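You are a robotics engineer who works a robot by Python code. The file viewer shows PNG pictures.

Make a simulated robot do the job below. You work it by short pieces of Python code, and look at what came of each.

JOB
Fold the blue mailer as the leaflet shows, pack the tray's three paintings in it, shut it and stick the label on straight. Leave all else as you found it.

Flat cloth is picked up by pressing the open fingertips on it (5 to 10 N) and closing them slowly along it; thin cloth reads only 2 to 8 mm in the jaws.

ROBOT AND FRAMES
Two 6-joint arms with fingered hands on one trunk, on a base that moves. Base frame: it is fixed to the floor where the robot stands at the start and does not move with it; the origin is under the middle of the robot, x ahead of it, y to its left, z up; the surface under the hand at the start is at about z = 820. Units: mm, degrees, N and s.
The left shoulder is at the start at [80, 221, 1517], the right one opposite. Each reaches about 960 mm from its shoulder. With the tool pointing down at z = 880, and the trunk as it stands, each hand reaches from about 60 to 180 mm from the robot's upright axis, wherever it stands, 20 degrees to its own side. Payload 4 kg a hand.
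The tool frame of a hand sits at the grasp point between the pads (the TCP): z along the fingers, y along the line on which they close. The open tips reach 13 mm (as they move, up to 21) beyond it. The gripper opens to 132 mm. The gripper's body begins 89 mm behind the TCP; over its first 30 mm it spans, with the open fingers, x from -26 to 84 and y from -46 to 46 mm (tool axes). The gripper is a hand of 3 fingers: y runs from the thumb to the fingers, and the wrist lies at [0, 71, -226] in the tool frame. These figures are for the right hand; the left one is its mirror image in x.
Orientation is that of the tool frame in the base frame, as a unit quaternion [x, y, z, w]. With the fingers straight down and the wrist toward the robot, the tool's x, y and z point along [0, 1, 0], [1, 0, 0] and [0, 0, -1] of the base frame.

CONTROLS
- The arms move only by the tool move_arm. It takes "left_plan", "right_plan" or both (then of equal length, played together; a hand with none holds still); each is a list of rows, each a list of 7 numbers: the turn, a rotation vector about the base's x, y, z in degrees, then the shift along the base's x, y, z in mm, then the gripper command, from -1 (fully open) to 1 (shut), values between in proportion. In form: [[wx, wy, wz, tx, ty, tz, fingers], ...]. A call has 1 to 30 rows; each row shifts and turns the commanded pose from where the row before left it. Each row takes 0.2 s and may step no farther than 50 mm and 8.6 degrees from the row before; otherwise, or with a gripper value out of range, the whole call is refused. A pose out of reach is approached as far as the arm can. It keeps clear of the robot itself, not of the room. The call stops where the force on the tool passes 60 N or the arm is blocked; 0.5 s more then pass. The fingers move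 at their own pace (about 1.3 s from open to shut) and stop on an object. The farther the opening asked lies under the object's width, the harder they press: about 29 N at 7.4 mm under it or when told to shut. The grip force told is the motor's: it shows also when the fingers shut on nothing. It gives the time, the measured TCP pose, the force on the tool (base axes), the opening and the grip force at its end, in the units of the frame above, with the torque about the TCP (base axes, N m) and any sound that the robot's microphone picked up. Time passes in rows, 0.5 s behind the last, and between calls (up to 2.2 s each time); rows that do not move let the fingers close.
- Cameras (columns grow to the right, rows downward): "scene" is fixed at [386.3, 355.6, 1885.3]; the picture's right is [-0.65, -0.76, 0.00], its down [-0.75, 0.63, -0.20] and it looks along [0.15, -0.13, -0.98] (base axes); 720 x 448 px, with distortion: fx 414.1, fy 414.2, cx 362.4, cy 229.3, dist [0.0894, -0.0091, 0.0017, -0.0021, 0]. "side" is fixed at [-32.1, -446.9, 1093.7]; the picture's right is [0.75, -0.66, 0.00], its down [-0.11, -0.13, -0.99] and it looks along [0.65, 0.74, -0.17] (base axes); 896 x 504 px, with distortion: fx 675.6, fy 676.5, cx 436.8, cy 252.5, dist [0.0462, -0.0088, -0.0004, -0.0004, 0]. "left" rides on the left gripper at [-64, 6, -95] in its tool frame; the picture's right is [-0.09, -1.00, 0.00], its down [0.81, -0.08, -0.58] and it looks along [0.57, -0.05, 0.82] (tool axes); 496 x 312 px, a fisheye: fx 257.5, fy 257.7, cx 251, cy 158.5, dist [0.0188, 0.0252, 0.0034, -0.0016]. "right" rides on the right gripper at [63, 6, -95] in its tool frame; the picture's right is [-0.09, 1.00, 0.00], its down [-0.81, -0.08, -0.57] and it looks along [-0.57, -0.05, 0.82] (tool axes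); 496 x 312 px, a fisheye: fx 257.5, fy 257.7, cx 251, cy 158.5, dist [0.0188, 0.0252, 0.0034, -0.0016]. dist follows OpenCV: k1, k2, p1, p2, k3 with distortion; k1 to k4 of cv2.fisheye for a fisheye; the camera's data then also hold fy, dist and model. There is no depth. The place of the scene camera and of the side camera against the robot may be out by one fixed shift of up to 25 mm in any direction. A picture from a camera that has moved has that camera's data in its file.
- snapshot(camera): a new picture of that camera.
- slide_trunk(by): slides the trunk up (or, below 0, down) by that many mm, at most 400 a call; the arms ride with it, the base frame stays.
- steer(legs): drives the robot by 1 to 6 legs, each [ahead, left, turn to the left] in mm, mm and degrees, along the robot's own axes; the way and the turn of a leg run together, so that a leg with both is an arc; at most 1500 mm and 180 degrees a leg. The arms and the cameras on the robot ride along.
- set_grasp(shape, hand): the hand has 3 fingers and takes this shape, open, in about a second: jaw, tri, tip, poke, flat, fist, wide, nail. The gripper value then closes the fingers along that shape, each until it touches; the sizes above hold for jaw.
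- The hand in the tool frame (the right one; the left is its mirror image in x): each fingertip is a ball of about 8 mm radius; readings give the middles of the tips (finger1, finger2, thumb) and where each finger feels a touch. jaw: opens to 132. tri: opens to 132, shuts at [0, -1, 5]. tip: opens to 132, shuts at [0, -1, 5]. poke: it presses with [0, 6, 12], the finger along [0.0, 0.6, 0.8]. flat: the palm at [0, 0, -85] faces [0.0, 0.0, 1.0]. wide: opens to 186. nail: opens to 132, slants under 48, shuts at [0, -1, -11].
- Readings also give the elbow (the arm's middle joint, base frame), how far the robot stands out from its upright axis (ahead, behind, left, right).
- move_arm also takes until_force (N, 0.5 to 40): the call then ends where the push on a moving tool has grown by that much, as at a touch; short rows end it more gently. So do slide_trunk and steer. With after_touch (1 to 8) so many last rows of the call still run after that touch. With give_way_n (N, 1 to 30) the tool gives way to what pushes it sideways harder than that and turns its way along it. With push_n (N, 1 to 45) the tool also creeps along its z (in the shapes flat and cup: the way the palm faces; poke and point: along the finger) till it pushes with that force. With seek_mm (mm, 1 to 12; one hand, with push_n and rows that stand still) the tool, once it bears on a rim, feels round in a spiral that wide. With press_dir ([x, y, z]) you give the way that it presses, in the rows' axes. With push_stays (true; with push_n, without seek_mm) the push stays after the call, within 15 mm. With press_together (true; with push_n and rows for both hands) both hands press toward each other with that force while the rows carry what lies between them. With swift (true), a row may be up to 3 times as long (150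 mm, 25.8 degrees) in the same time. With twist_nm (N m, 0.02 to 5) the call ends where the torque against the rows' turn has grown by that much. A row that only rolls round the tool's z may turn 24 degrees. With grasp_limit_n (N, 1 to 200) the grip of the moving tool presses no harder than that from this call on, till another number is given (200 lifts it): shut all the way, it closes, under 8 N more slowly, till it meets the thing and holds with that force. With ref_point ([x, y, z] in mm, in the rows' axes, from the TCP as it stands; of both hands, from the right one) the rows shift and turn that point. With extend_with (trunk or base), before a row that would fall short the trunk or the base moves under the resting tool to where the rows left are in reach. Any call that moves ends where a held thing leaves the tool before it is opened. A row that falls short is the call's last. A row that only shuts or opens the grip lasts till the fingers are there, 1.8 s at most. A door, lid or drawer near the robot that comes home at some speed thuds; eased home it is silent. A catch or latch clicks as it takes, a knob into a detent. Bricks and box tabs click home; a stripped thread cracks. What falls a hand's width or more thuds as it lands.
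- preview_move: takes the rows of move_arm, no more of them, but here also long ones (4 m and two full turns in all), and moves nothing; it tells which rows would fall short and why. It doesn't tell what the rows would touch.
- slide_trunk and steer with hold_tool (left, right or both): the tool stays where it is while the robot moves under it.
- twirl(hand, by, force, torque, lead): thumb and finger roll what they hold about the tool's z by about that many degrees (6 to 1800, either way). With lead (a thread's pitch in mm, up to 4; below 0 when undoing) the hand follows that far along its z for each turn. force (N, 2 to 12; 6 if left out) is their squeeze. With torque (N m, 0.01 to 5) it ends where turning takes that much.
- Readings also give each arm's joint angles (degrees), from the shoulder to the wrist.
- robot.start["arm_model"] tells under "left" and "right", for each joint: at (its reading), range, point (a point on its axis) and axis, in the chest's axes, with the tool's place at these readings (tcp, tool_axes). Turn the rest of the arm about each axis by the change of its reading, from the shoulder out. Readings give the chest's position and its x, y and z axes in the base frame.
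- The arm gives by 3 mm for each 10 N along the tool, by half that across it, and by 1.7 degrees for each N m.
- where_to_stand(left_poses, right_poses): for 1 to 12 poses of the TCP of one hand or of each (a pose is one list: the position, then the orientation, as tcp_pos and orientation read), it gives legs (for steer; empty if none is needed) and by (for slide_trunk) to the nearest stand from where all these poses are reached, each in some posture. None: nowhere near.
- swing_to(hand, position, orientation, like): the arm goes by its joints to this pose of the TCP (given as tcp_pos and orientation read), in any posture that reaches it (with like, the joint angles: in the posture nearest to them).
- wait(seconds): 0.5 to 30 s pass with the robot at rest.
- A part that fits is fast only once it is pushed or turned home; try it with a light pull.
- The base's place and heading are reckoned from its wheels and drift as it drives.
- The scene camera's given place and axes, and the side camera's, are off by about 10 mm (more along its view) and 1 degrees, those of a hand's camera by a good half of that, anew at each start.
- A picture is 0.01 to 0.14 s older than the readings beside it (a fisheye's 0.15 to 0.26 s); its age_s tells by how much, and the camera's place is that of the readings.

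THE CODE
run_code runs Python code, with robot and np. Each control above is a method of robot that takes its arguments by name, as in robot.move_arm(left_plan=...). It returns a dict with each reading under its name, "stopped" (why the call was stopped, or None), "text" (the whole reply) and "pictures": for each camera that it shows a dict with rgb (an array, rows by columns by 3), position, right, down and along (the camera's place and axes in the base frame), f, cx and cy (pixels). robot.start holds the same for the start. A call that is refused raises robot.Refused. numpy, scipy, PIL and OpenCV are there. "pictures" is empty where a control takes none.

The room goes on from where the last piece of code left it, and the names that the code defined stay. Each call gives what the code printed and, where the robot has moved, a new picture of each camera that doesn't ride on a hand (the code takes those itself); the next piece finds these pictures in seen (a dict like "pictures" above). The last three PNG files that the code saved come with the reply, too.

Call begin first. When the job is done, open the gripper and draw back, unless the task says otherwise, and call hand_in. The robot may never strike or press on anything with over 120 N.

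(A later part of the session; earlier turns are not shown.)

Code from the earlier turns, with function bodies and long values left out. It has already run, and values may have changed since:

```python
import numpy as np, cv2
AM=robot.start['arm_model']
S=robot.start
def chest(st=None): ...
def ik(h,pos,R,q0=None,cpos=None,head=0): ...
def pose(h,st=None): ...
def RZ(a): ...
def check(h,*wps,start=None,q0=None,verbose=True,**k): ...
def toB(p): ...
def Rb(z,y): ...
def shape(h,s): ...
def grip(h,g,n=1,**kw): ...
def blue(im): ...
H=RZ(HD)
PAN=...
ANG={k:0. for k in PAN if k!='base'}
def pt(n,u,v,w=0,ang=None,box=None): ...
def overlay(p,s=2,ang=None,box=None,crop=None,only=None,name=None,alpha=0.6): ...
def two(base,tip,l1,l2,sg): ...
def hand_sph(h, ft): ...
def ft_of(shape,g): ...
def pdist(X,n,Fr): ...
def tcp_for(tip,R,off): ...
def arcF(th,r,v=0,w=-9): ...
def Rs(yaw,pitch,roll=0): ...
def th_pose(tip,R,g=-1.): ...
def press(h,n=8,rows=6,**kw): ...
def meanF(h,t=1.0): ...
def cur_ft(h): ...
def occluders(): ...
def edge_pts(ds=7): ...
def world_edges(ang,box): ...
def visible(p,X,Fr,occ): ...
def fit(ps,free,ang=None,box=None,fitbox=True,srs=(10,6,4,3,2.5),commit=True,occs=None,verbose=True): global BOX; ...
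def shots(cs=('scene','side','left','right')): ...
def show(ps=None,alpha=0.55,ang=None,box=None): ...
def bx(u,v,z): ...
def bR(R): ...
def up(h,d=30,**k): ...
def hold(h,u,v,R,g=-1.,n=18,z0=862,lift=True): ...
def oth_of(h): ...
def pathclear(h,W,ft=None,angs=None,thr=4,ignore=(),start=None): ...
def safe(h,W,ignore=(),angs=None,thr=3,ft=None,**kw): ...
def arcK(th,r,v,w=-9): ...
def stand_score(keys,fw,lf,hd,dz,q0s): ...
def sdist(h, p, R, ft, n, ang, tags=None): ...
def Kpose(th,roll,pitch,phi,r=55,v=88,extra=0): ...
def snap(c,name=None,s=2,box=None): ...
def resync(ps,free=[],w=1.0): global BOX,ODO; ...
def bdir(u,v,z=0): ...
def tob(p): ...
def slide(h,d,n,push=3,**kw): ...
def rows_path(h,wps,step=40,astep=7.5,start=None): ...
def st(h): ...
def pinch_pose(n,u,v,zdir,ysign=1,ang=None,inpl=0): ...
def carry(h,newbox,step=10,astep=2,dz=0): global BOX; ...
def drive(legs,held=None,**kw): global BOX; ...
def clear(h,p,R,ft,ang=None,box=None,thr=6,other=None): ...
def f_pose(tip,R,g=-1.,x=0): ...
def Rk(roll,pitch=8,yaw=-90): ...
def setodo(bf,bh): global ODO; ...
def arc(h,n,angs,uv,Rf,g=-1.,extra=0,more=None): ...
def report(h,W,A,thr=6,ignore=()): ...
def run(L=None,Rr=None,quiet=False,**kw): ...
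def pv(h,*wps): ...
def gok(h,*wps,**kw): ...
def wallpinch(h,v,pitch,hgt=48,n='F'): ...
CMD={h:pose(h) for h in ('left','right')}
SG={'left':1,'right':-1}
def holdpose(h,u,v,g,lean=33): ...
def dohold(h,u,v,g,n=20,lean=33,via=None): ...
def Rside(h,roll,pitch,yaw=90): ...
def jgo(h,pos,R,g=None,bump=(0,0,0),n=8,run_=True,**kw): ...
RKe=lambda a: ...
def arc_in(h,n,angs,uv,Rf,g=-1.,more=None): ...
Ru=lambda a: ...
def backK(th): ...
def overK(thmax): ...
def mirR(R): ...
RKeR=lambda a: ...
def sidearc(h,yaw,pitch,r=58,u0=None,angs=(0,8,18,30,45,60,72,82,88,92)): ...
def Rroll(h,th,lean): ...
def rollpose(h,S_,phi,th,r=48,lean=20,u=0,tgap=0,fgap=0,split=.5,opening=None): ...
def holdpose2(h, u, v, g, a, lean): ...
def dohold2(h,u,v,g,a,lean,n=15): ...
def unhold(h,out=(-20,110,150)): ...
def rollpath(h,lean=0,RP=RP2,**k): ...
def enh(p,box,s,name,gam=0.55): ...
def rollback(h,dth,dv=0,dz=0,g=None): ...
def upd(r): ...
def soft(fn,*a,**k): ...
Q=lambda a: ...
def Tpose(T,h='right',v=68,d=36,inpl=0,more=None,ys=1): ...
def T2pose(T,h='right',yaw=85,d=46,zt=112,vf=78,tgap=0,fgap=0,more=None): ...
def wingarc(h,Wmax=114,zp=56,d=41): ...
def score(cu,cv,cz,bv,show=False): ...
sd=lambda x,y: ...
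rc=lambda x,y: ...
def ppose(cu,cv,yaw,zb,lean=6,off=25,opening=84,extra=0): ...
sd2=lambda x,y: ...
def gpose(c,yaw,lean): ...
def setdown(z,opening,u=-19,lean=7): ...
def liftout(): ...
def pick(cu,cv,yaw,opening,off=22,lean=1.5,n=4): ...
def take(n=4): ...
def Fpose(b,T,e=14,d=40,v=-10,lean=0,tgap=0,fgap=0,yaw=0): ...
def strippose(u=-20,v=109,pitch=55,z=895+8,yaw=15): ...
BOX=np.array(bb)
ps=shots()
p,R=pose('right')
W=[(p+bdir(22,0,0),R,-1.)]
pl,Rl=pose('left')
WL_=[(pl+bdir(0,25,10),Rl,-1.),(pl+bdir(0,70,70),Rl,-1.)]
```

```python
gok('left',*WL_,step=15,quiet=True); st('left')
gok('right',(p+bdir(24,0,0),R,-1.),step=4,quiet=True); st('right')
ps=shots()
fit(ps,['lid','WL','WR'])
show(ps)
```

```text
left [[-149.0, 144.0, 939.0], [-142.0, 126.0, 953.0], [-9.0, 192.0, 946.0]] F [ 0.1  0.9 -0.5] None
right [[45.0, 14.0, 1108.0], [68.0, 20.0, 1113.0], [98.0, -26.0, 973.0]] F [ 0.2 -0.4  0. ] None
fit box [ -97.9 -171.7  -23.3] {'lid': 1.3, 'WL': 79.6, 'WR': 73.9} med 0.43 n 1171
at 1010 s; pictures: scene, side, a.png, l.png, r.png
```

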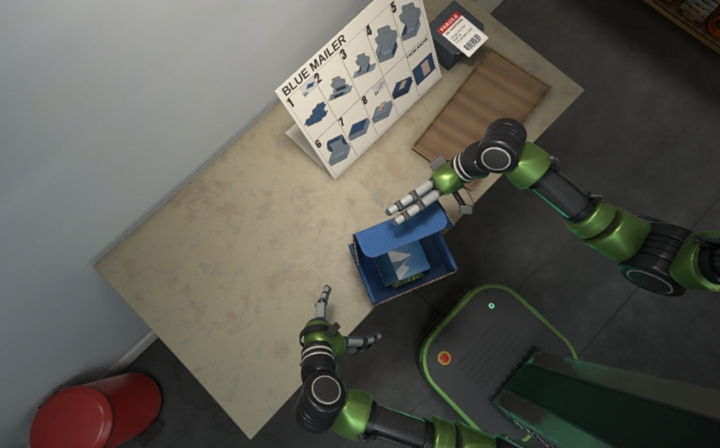

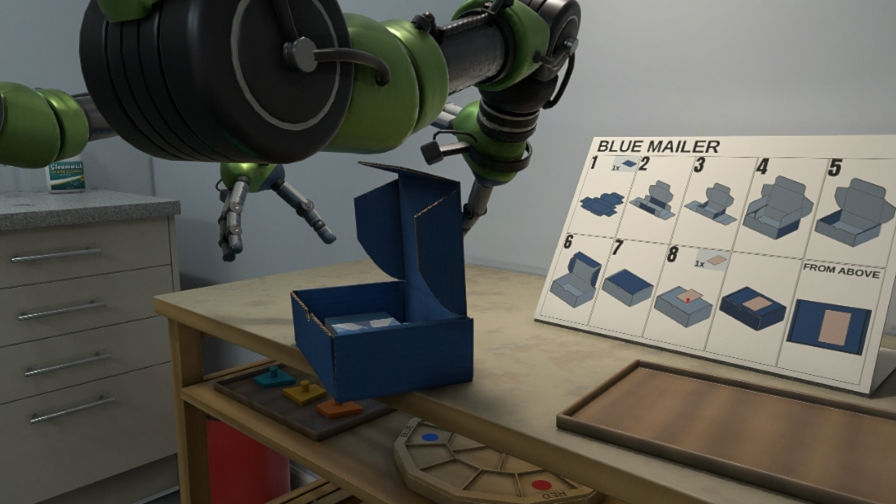

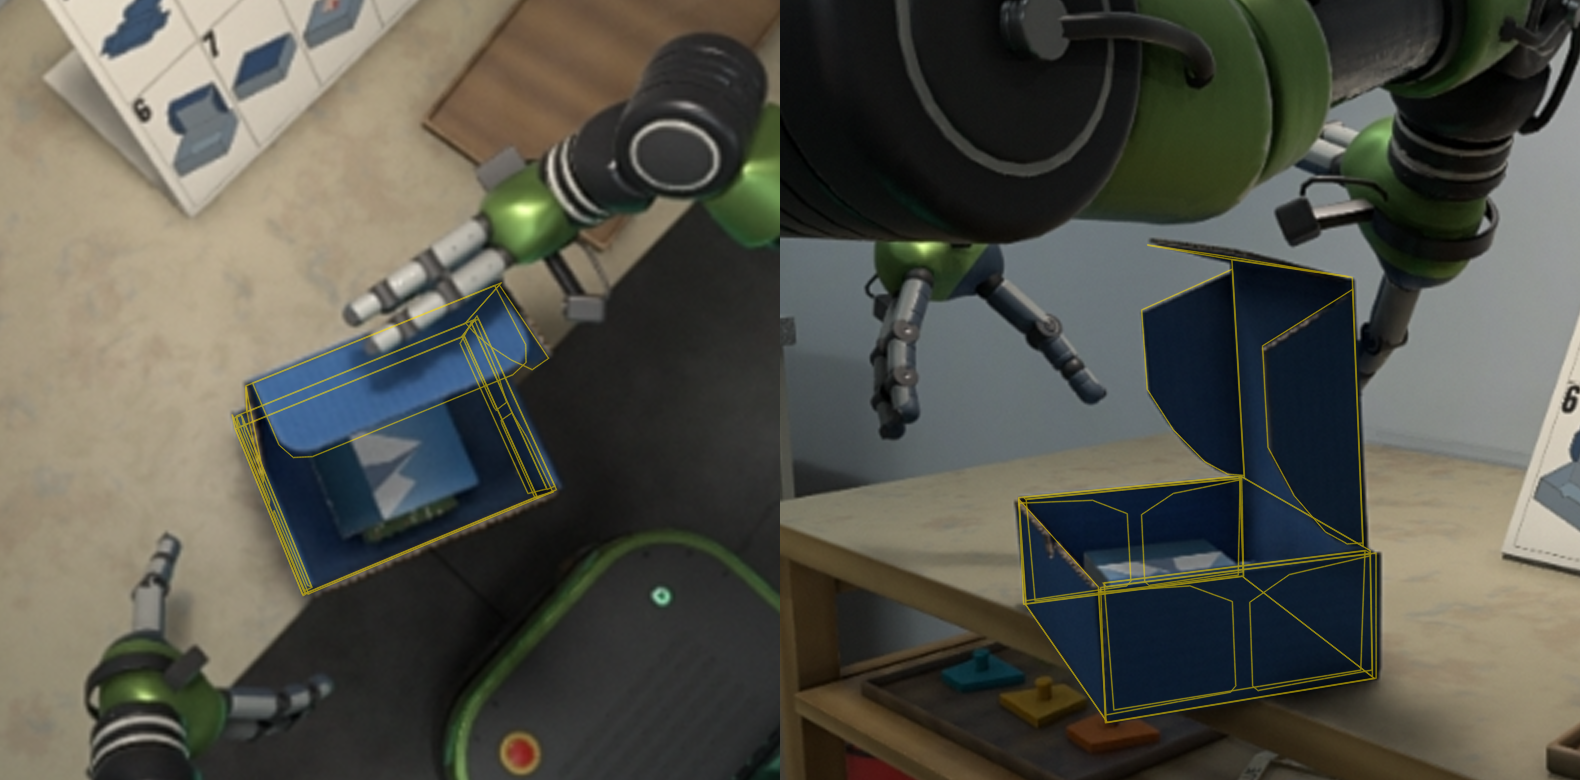

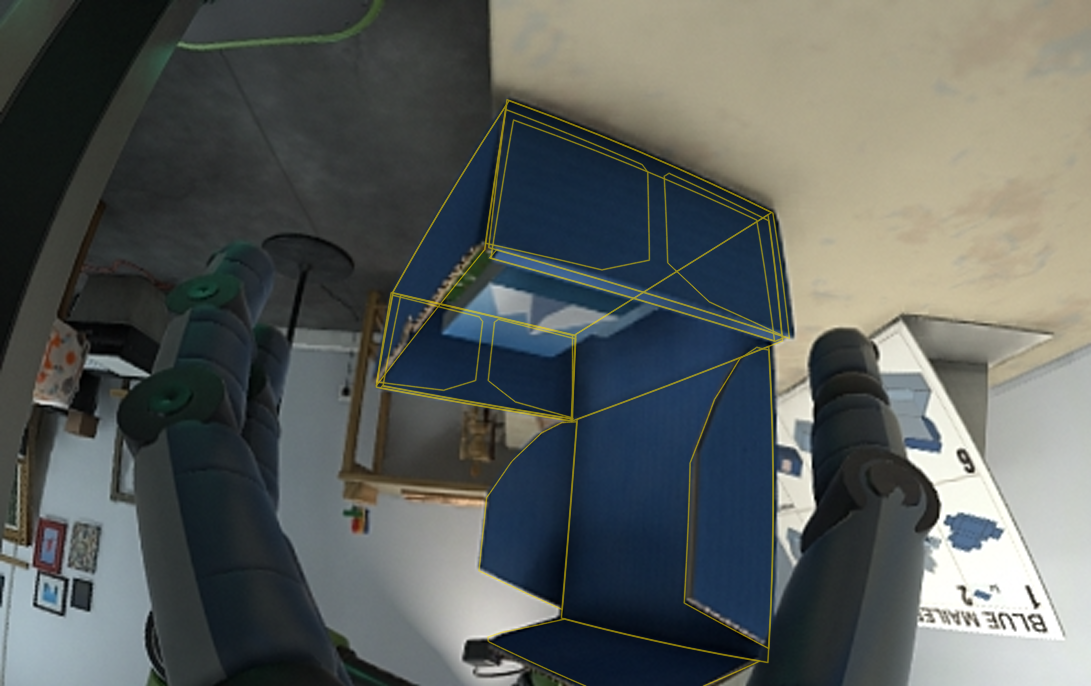

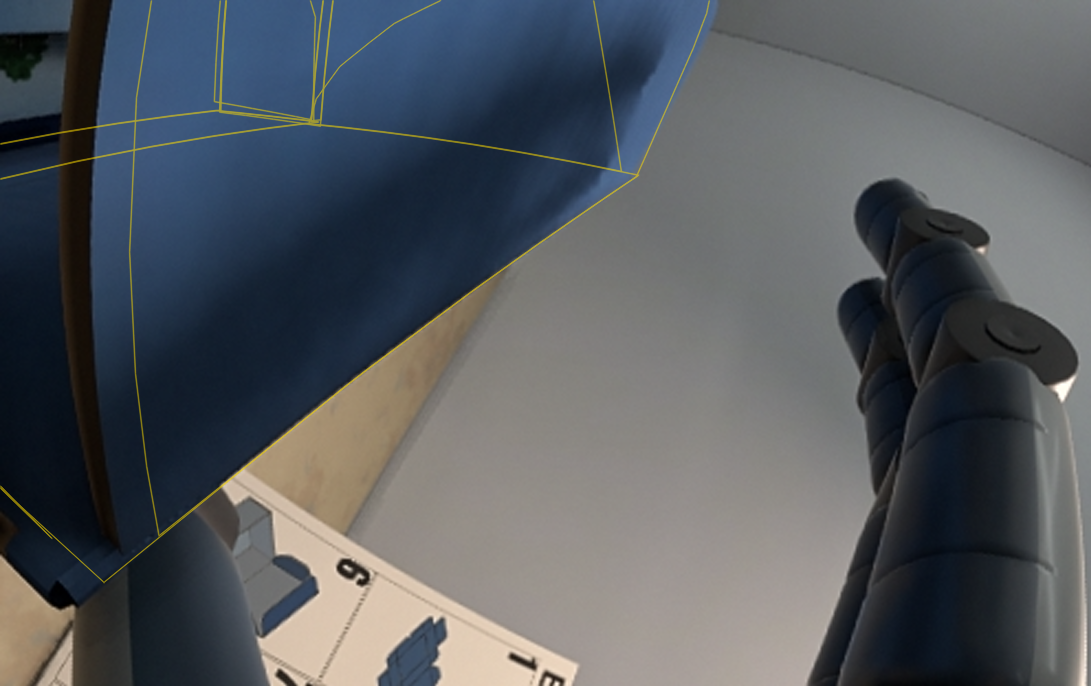

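```python
print('chest',toB(chest()[0]))
def widepose(pitch,v=96,z=858,flip=False,yaw=0,u=0):
    R=RZ(yaw)@bR(Rb([0,-np.cos(np.radians(pitch)),-np.sin(np.radians(pitch))],[1 if flip else -1,0,0]))
    return bx(u,v,z)-R@[0,0,-3],R
def allik(h,p,R):
    res=[]
    for q0 in ([20,0,0,95,45,-60,160],[20,0,0,95,-45,60,0],[0,0,0,90,0,-60,0],[0,0,0,90,60,-60,-90],[0,0,0,90,-60,-60,90],[0,0,0,90,20,-80,-70],[0,0,0,90,90,-60,100],[0,0,0,90,90,-60,-150]):
        q,e=ik(h,p,R,q0)
        if e<1 and not any(np.abs(q-x).max()<3 for x in res): res.append(q)
    return [np.round(q).astype(int).tolist() for q in res]
b0=BOX.copy()
for bb in (b0,np.array([-20,-165,0.]),np.array([-20,-165,10.])):
    BOX=bb
    print('BOX',bb)
    for pitch in (20,35,50):
        for flip in (False,True):
            print(' wide',pitch,flip,allik('left',*widepose(pitch,flip=flip)))
    for h in ('left','right'):
        Rp=Rroll(h,88,22);print(' pinch',h,allik(h,bx(-18,SG[h]*105.2,864)-Rp@[0,-0.5,4.5],Rp))
BOX=b0
print(AM['left']['range'],SG)
```

```text
chest [-596.1 -246.2 1496.8]
BOX [ -97.9 -171.7  -23.3]
 wide 20 False []
 wide 20 True []
 wide 35 False [[17, 25, 0, 38, 68, -74, 134], [17, 25, 0, 38, -112, 74, -46]]
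 wide 35 True []
 wide 50 False [[13, 15, 0, 62, 56, -70, 141], [13, 15, 0, 62, -124, 70, -39]]
 wide 50 True []
 pinch left [[-11, -5, 0, 96, 144, 66, 94], [-11, -5, 0, 96, -36, -66, -86]]
 pinch right []
BOX [ -20. -165.    0.]
 wide 20 False []
 wide 20 True []
 wide 35 False [[19, 17, 0, 52, 72, -57, 146], [19, 17, 0, 52, -108, 57, -34]]
 wide 35 True []
 wide 50 False [[14, 11, 0, 67, 53, -52, 158], [14, 11, 0, 67, -127, 52, -22]]
 wide 50 True []
 pinch left [[-14, 4, 0, 86, 138, 82, 115], [-13, 4, 0, 86, -42, -82, -65]]
 pinch right [[-34, 15, 0, 71, 138, 93, 132], [-34, 15, 0, 71, -42, -93, -48]]
BOX [ -20. -165.   10.]
 wide 20 False [[22, 14, 0, 46, 91, -57, 141], [22, 14, 0, 46, -89, 57, -39]]
 wide 20 True []
 wide 35 False [[18, 7, 0, 65, 71, -49, 154], [18, 7, 0, 65, -109, 49, -26]]
 wide 35 True []
 wide 50 False [[13, 4, 0, 77, 48, -45, 169], [13, 4, 0, 77, -132, 45, -11]]
 wide 50 True [[12, 34, 0, 32, 30, -111, -18]]
 pinch left [[-16, 4, 0, 86, 137, 91, 125], [-16, 4, 0, 86, -43, -91, -55]]
 pinch right [[-32, 15, 0, 71, 137, 85, 123], [-32, 15, 0, 71, -43, -85, -57]]
[[-107.0, 107.0], [-66.0, 124.0], [0.0, 0.0], [2.0, 147.0], [-164.0, 164.0], [-115.0, 115.0], [-172.0, 172.0]] {'left': 1, 'right': -1}
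at 1010 s; pictures: none, as the robot has not moved
```

```python
r=shape('left','wide');print(S['left_fingertips'],S['left_opening'] if 'left_opening' in S else [k for k in S if 'left' in k])
pa=[snap('left'),snap('side')]
g158=1-2*158/186
grip('left',g158,3);print(S['left_fingertips'],[ (k,S[k]) for k in S if k.startswith('left') and ('open' in k or 'grip' in k)])
pb=[snap('left'),snap('side')]
from PIL import Image
im=np.vstack([np.hstack([pa[0]['rgb'],pb[0]['rgb']])])
Image.fromarray(im).resize((im.shape[1]*3//2,im.shape[0]*3//2),Image.BICUBIC).save('a.png')
im=np.hstack([pa[1]['rgb'][130:300,170:400],pb[1]['rgb'][130:300,170:400]])
Image.fromarray(im).resize((im.shape[1]*3,im.shape[0]*3),Image.BICUBIC).save('b.png')
```

```text
[[-12.2, 101.9, -12.3], [12.5, 101.9, -11.9], [-0.4, -101.4, -14.7]] ['left_tcp_pos', 'left_orientation', 'left_force', 'left_wrist_torque', 'left_grip_width', 'left_grasp_force', 'left_shape', 'left_fingertips', 'left_joint angles', 'left_elbow', 'trunk travel left (down, up)']
[[-12.2, 86.3, -2.7], [11.8, 86.2, -2.5], [0.3, -86.9, -4.0]] [('left_grip_width', 157.0)]
at 1013 s; pictures: scene, side, a.png, b.png
```

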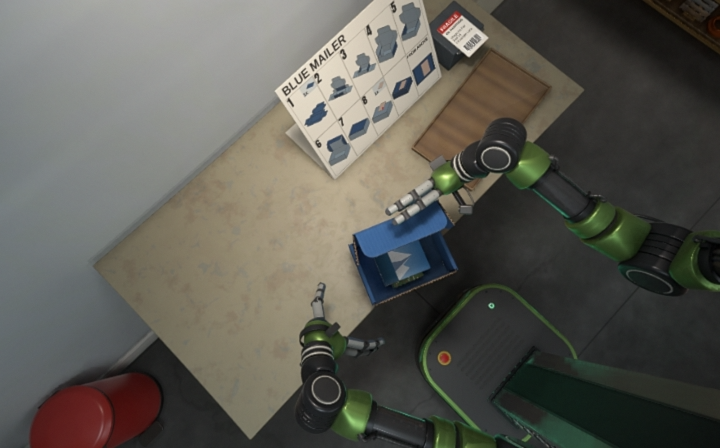

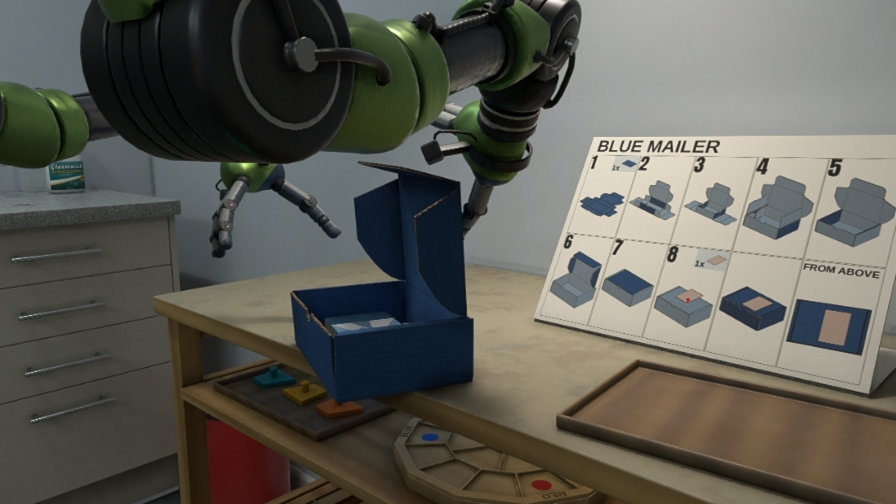

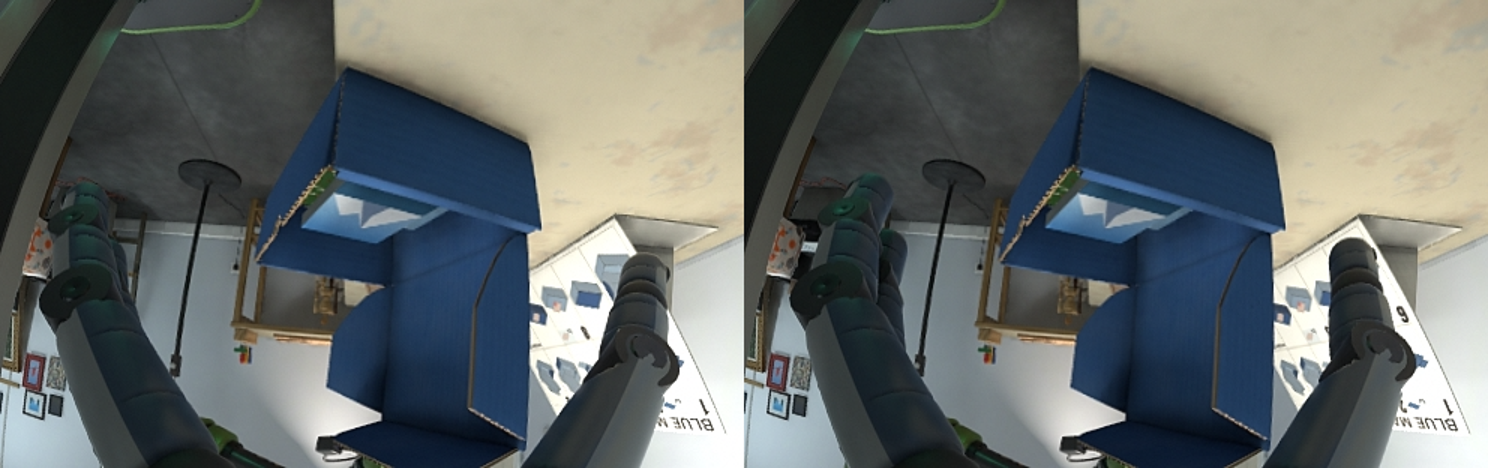

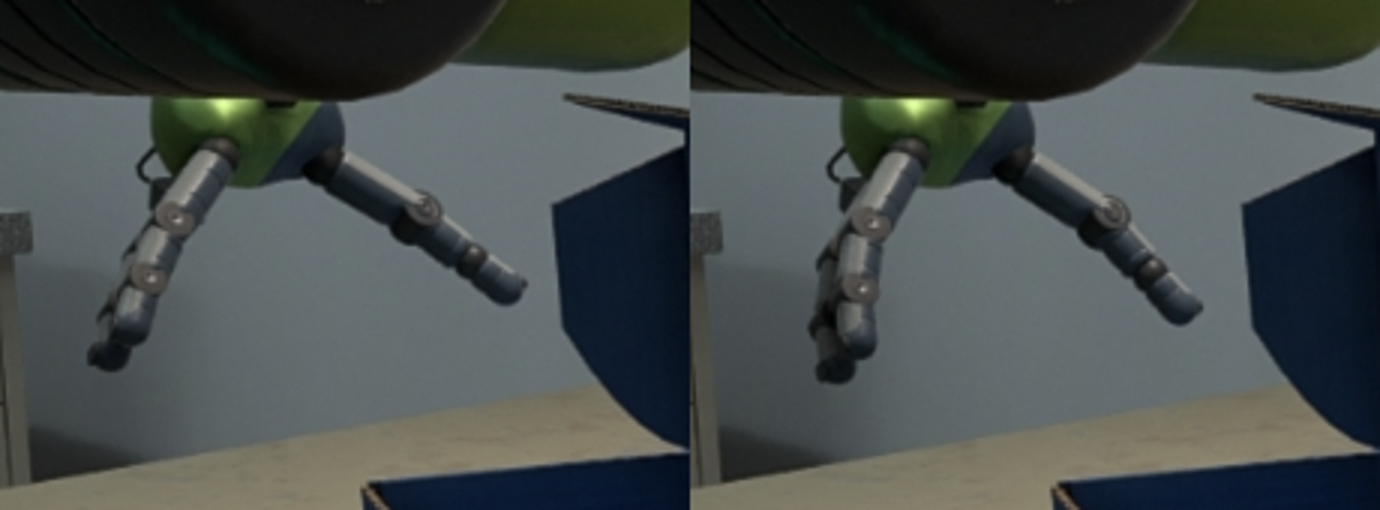

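```python
grip('left',-1.,2)
_ft_old=ft_of
def ft_of(shape,g):
    if shape=='wide':
        w=(1-g)/2*186
        z=np.interp(w,[132,157,186],[4.5,-2.7,-12.2])
        return ((w/2+8.5,z),(-w/2-8.5,z-1.5))
    return _ft_old(shape,g)
p,R=pose('right')
W=[(p+bdir(8,-110,0),R,-1.),(p+bdir(8,-110,0)+H@np.array([10,-110,20.]),R,-1.)]
print(pathclear('right',W,thr=10),pv('right',*W));check('right',*W);print(toB(W[-1][0]))
Rw=widepose(38)[1]
pw=bx(-0.5,103,866)-Rw@[0,0,-3.3]
WL_=[(pw+bdir(0,60,45),Rw,-1.),(pw+bdir(0,25,10),Rw,-1.),(pw,Rw,-1.)]
print(pathclear('left',WL_,thr=14),pv('left',*WL_));check('left',*WL_)
for w in (175,168,164,160,157): print(w,clear('left',pw,Rw,ft_of('wide',1-2*w/186),thr=4))
```

```text
{} None
right maxerr 0.0 at 3/6 min [  -6.    2.  101.   25. -100.  -93.] max [ 19.   7. 106.  32. -86. -73.] end [  19.    7.  103.   32. -100.  -93.] jump 5.0
[ -56.6 -426.5 1064.5]
{'F:f2': (12.0, 2), 'F:f3': (13.0, 2), 'K:t3': (14.0, 2), 'eFL:f2': (13.0, 2), 'eFL:f3': (13.0, 2), 'eKL:t3': (14.0, 2), 'SL:f2': (11.0, 2), 'SL:f3': (13.0, 2), 'SL:t2': (11.0, 2), 'SL:t3': (10.0, 2), 'ML:f2': (13.0, 2), 'ML:t2': (14.0, 2)} None
left maxerr 0.0 at 4/6 min [ 17.   7.  44.  52. -81. 137.] max [ 25.  27.  86.  65. -75. 158.] end [ 17.  23.  46.  65. -75. 137.] jump 23.0
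175 {}
168 {'SL:t3': 3.0}
164 {'F:f3': 3.0, 'K:t3': 4.0, 'eFL:f3': 3.0, 'eKL:t3': 4.0, 'SL:f2': 3.0, 'SL:f3': 4.0, 'SL:t3': 1.0}
160 {'F:f2': 2.0, 'F:f3': 2.0, 'K:t3': 2.0, 'eFL:f2': 2.0, 'eFL:f3': 2.0, 'eKL:t3': 2.0, 'SL:f3': 2.0, 'SL:f2': 1.0, 'SL:t3': -1.0, 'ML:f2': 3.0}
157 {'F:f3': 0.0, 'F:f2': 1.0, 'K:t3': 0.0, 'eFL:f3': 0.0, 'eFL:f2': 1.0, 'eKL:t3': 0.0, 'SL:f3': 1.0, 'SL:f2': -0.0, 'SL:t3': -2.0, 'ML:f2': 2.0}
at 1014 s; pictures: scene, side
```

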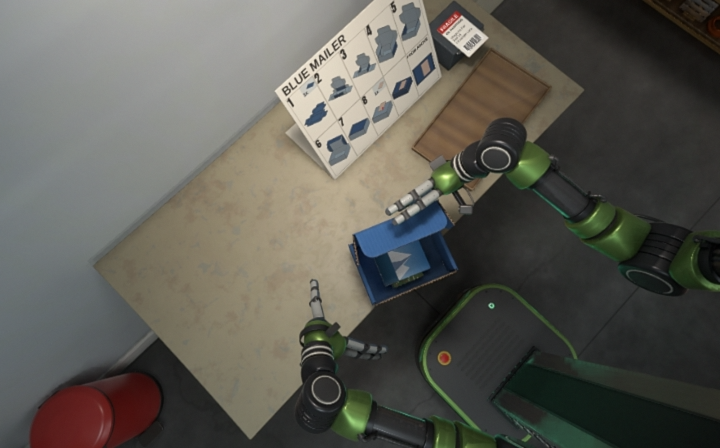

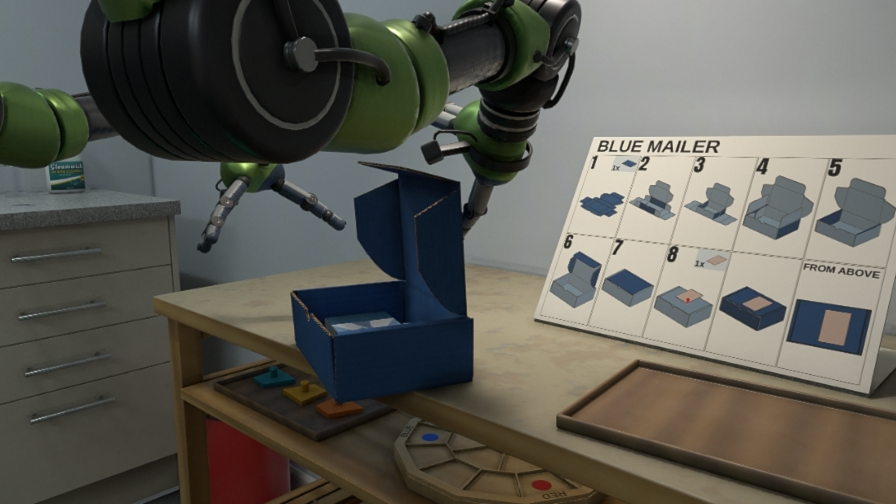

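```python
safe('right',W,step=20); 
safe('left',WL_[:2],step=15,astep=5); st('left')
ps=shots()
fit(ps,['lid','WL','WR','F'])
show(ps)
print('hand-cam only'); fit([ps[2]],[],commit=False)
```

```text
left [[-103.0, 142.0, 871.0], [-104.0, 127.0, 889.0], [101.0, 138.0, 881.0]] F [0.5 0.2 0.5] None
fit box [ -96.6 -171.9  -23.6] {'lid': 0.8, 'WL': 83.9, 'WR': 76.1, 'F': 87.9} med 0.56 n 965
hand-cam only
fit box [ -95.6 -169.2  -23.9] {} med 0.56 n 174
at 1019 s; pictures: scene, side, a.png, l.png, r.png
```

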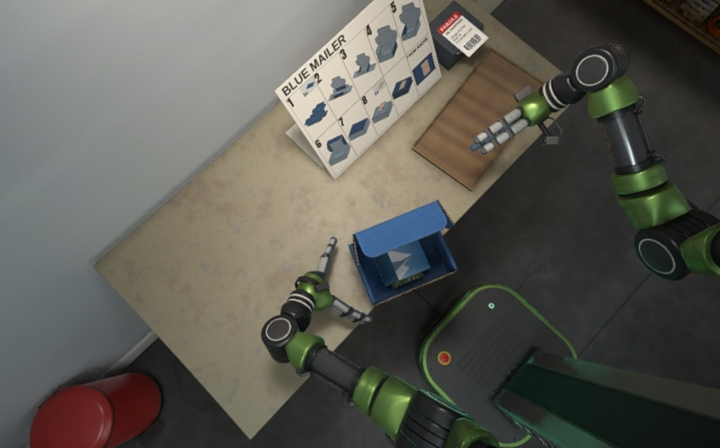

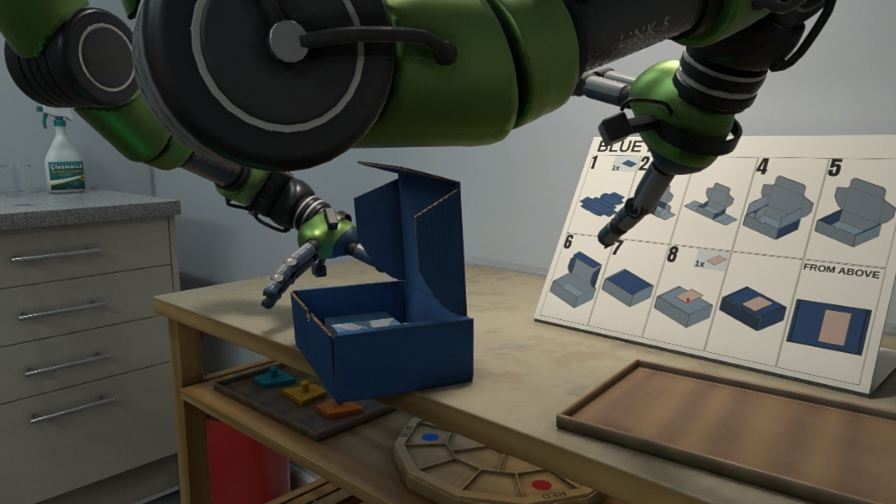

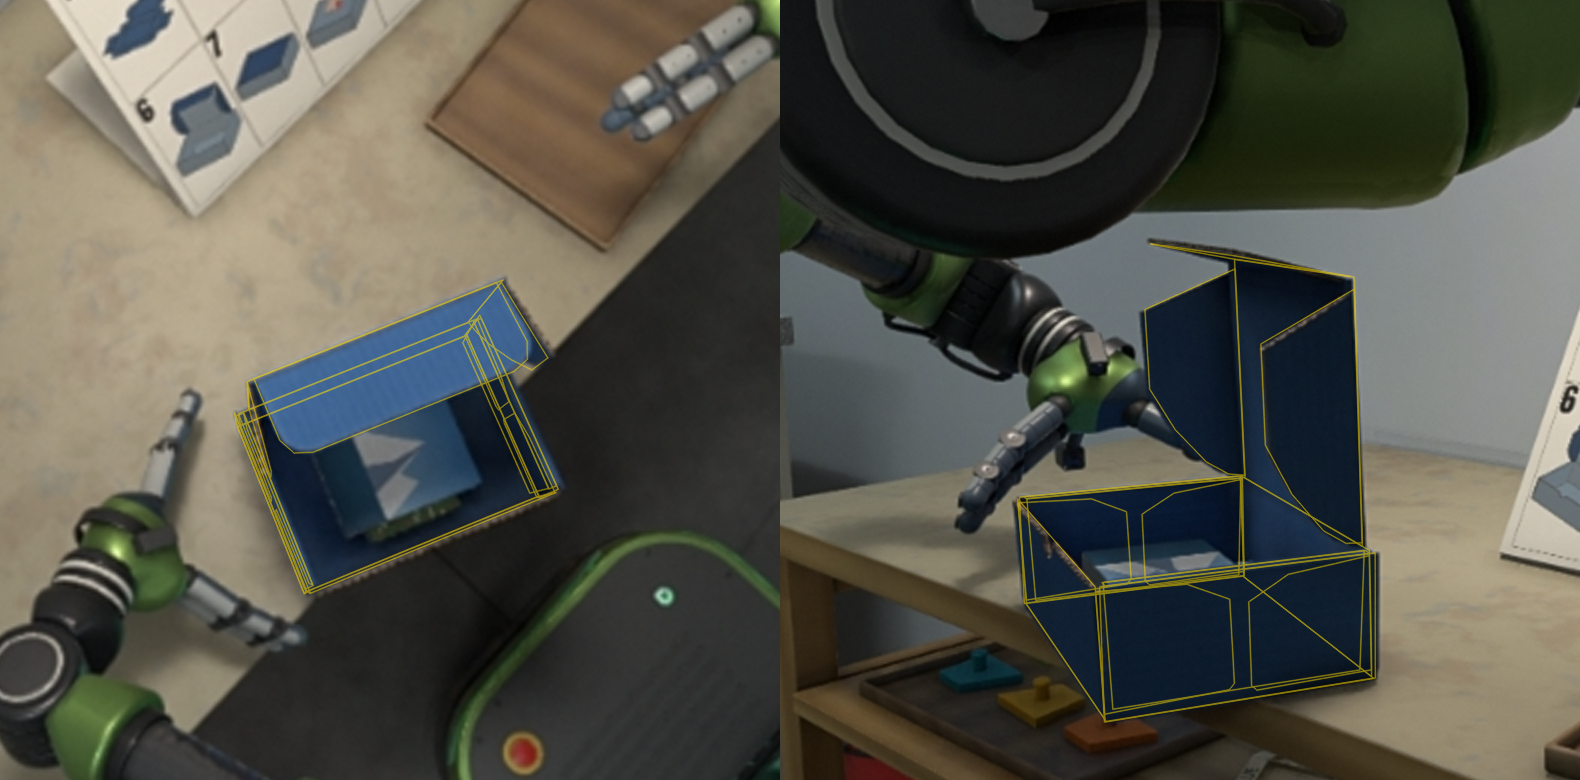

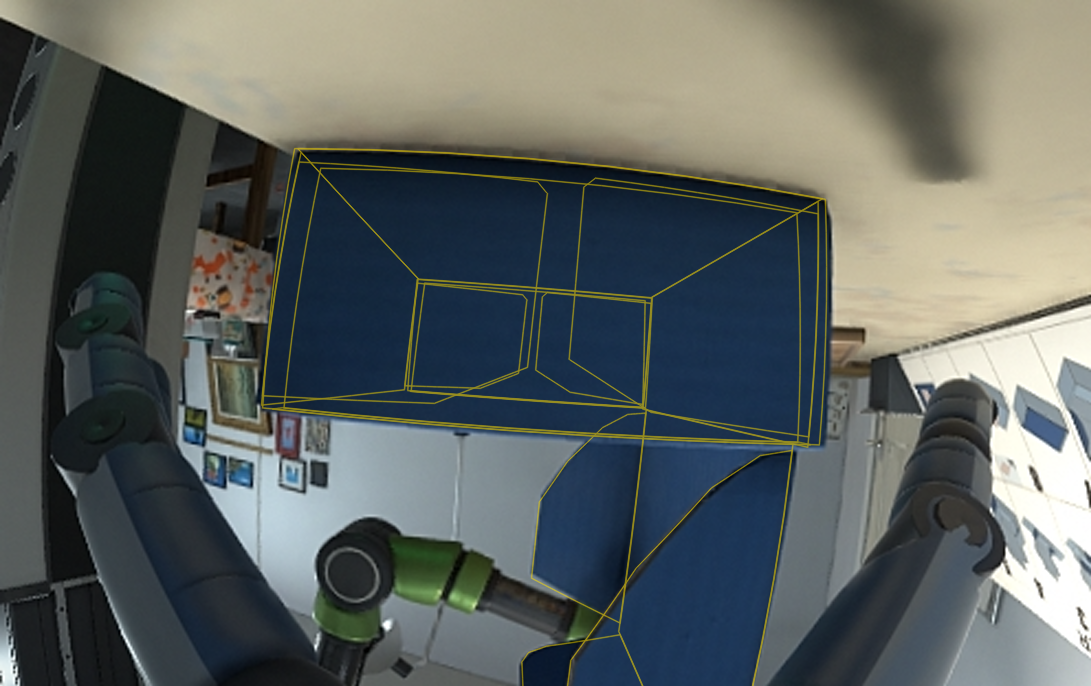

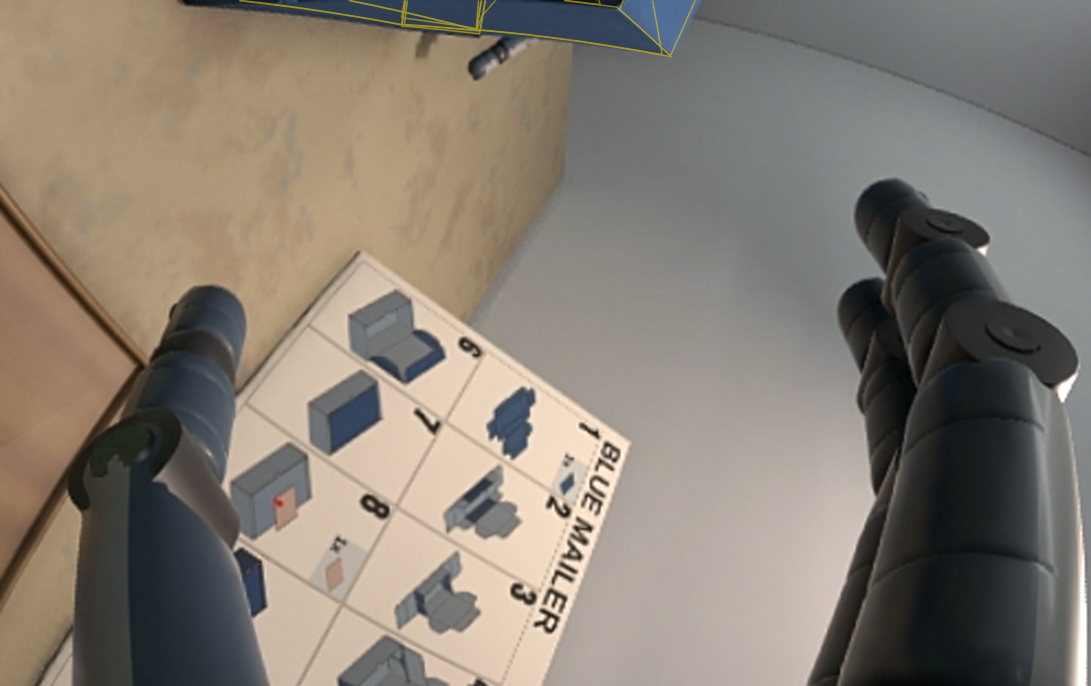

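```python
Rw=widepose(38)[1]
pw=bx(0,103.5,864)-Rw@[0,0,-3.3]
safe('left',[(pw,Rw,-1.)],step=6)
st('left')
r=grip('left',1-2*172/186,2)
r=grip('left',1-2*140/186,8,grasp_limit_n=6)
print(S['left_grip_width'],S['left_grasp_force'],S['left_fingertips']);st('left')
ps=shots(('scene','side','left'))
fit(ps,['F'])
show(ps)
```

```text
left [[-102.0, 118.0, 862.0], [-102.0, 103.0, 879.0], [103.0, 113.0, 871.0]] F [-0.3 -0.2  1. ] None
141.6 6.0 [[-11.9, 74.3, 4.3], [11.9, 86.1, -1.3], [0.5, -82.4, -0.2]]
left [[-75.0, 106.0, 850.0], [-86.0, 96.0, 872.0], [82.0, 102.0, 862.0]] F [0.7 2.  1.3] [None, [12.6, 80.9, -1.9], [2.1, -75.0, -0.3]]
fit box [ -99.6 -181.4  -21.9] {'F': 88.8} med 0.43 n 828
at 1025 s; pictures: scene, side, a.png, l.png, r.png
```

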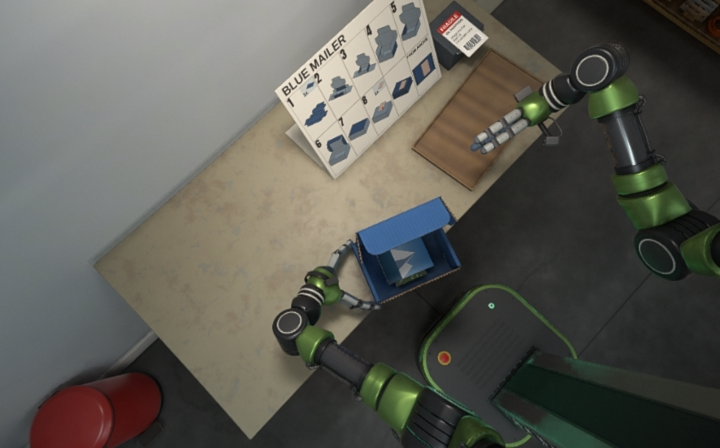

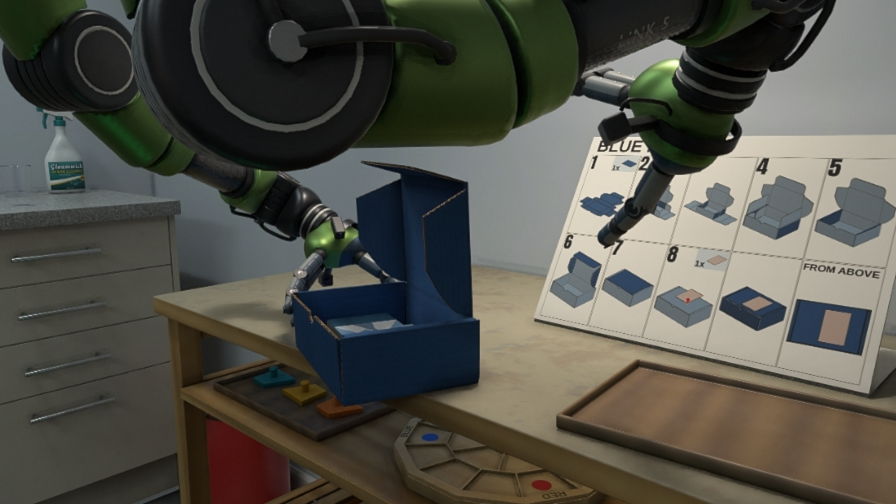

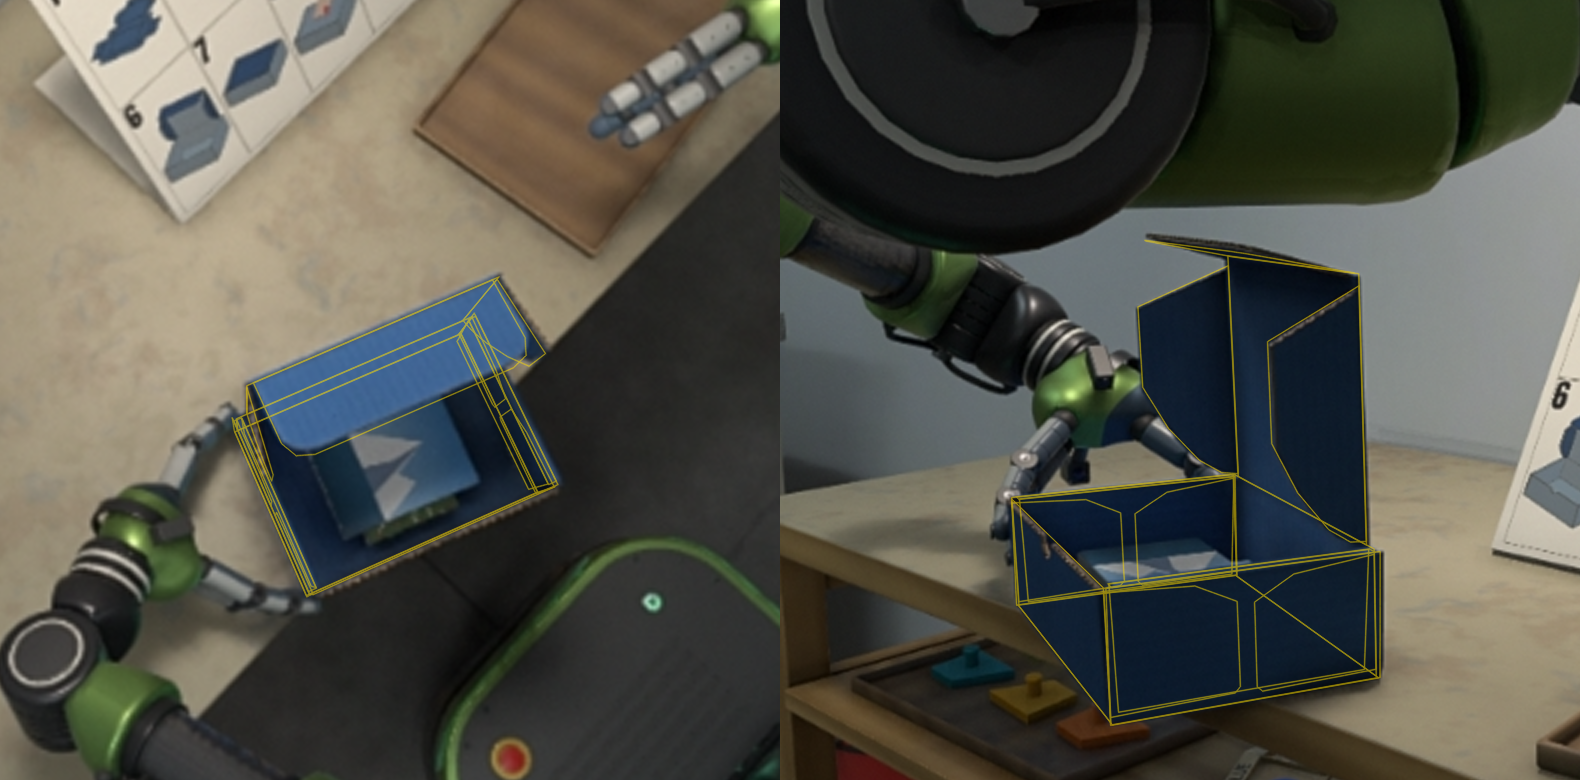

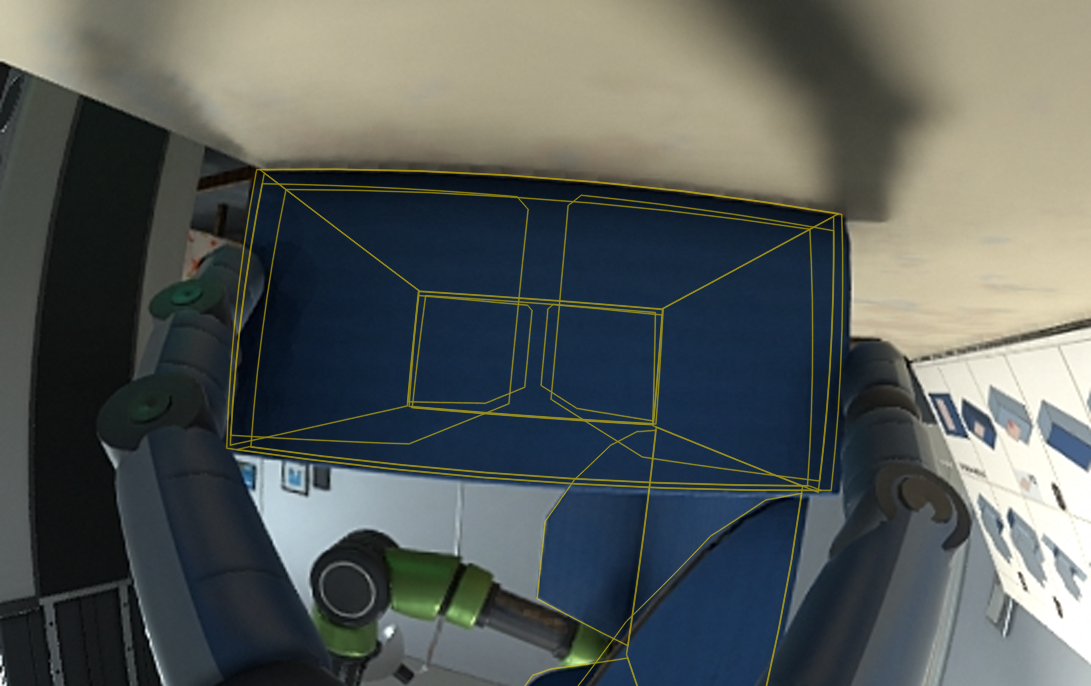

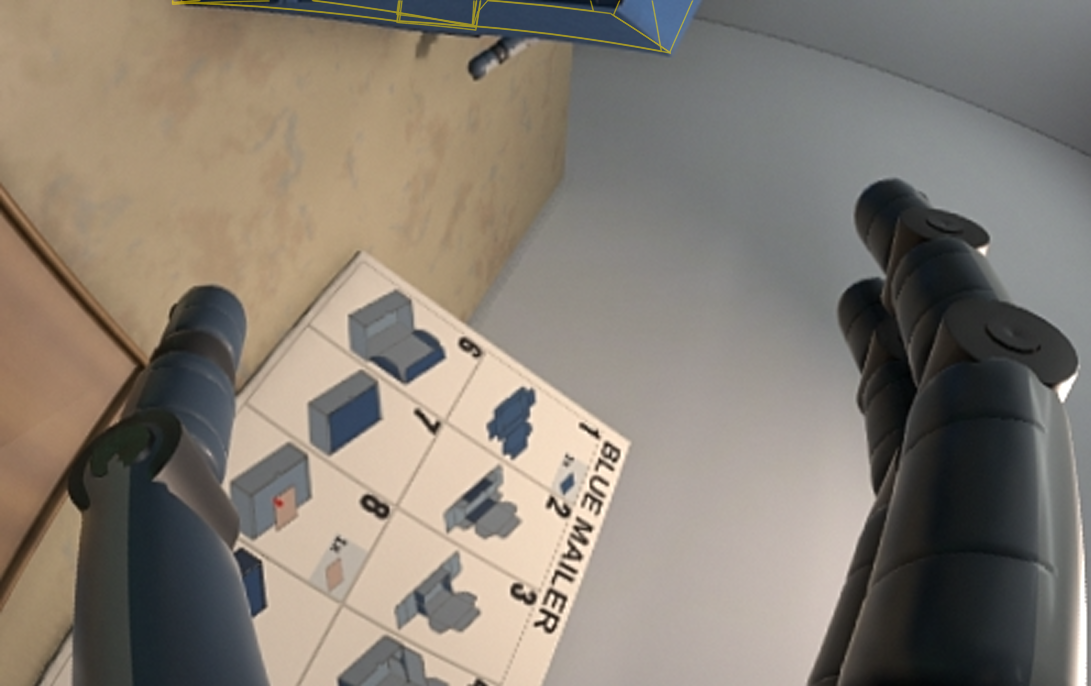

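```python
carry('left',[-78,-183,-15],step=5,astep=1.5)
print(S['left_grip_width'],S['left_grasp_force'],S['left_fingertips'])
ps=shots(('scene','side','left'))
fit(ps,[])
st('left')
```

```text
NEWKEY stopped in row 5 (left hand) the held thing left the tool; the commanded pose is now the measured one
Traceback (most recent call last):
  File "code48", line 7, in carry
    r=gok(h,(p2,Rr@R),step=step,astep=astep,quiet=True);BOX=np.array(newbox,float);st(h);return r
  File "code68", line 17, in gok
    return go(h,*wps,**kw)
  File "code5", line 39, in go
    return run(rows if h=='left' else None,rows if h=='right' else None,quiet=quiet,**kw)
  File "code68", line 7, in run
    if r['stopped'] and 'until_force' not in kw and 'twist_nm' not in kw: raise RuntimeError('stopped: '+r['stopped'])
                                                                          ^^^^^^^^^^^^^^^^^^^^^^^^^^^^^^^^^^^^^^^^^^^^
RuntimeError: stopped: stopped in row 5 (left hand): the held thing left the tool; the commanded pose is now the measured one
at 1026 s; pictures: scene, side
```

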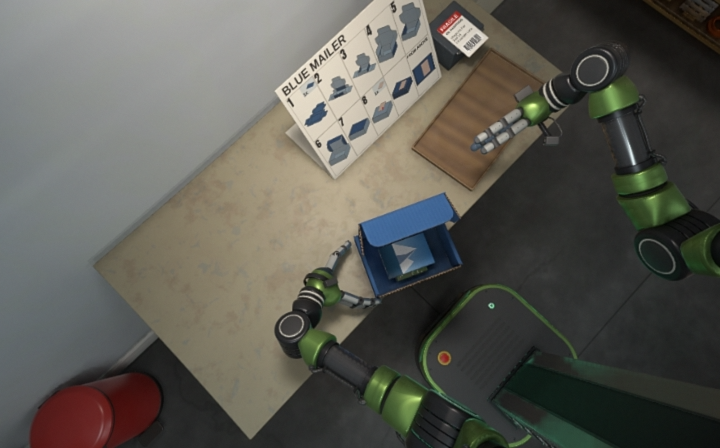

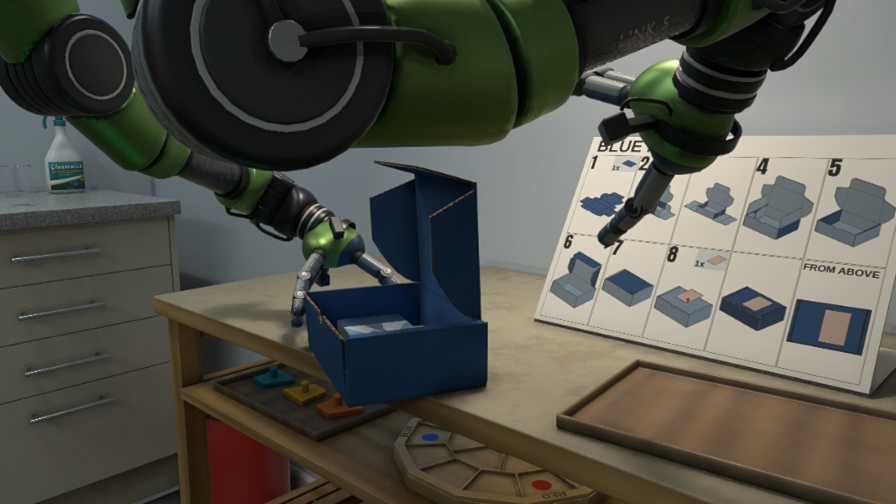

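```python
ps=shots()
fit(ps[:3],[],box=np.array([-92,-192,-17.]),srs=(16,10,6,4,3,2.5))
show(ps);st('left');print(S['left_grip_width'],S['left_grasp_force'],S['left_fingertips'])
print([toB(bx(a,b,821))[:2].round(0).tolist() for a,b in ((-76,108),(-76,-108),(76,-108),(76,108))])
```

```text
fit box [ -94.5 -192.9  -25. ] {} med 0.38 n 881
left [[-87.0, 123.0, 851.0], [-87.0, 107.0, 870.0], [69.0, 129.0, 861.0]] F [-0.  -0.3 -0.6] None
139.7 0.1 [[-12.2, 76.2, 2.9], [12.7, 78.1, 3.3], [0.2, -79.5, 1.5]]
[[-118.0, -63.0], [-209.0, -259.0], [-71.0, -323.0], [20.0, -127.0]]
at 1026 s; pictures: a.png, l.png, r.png
```

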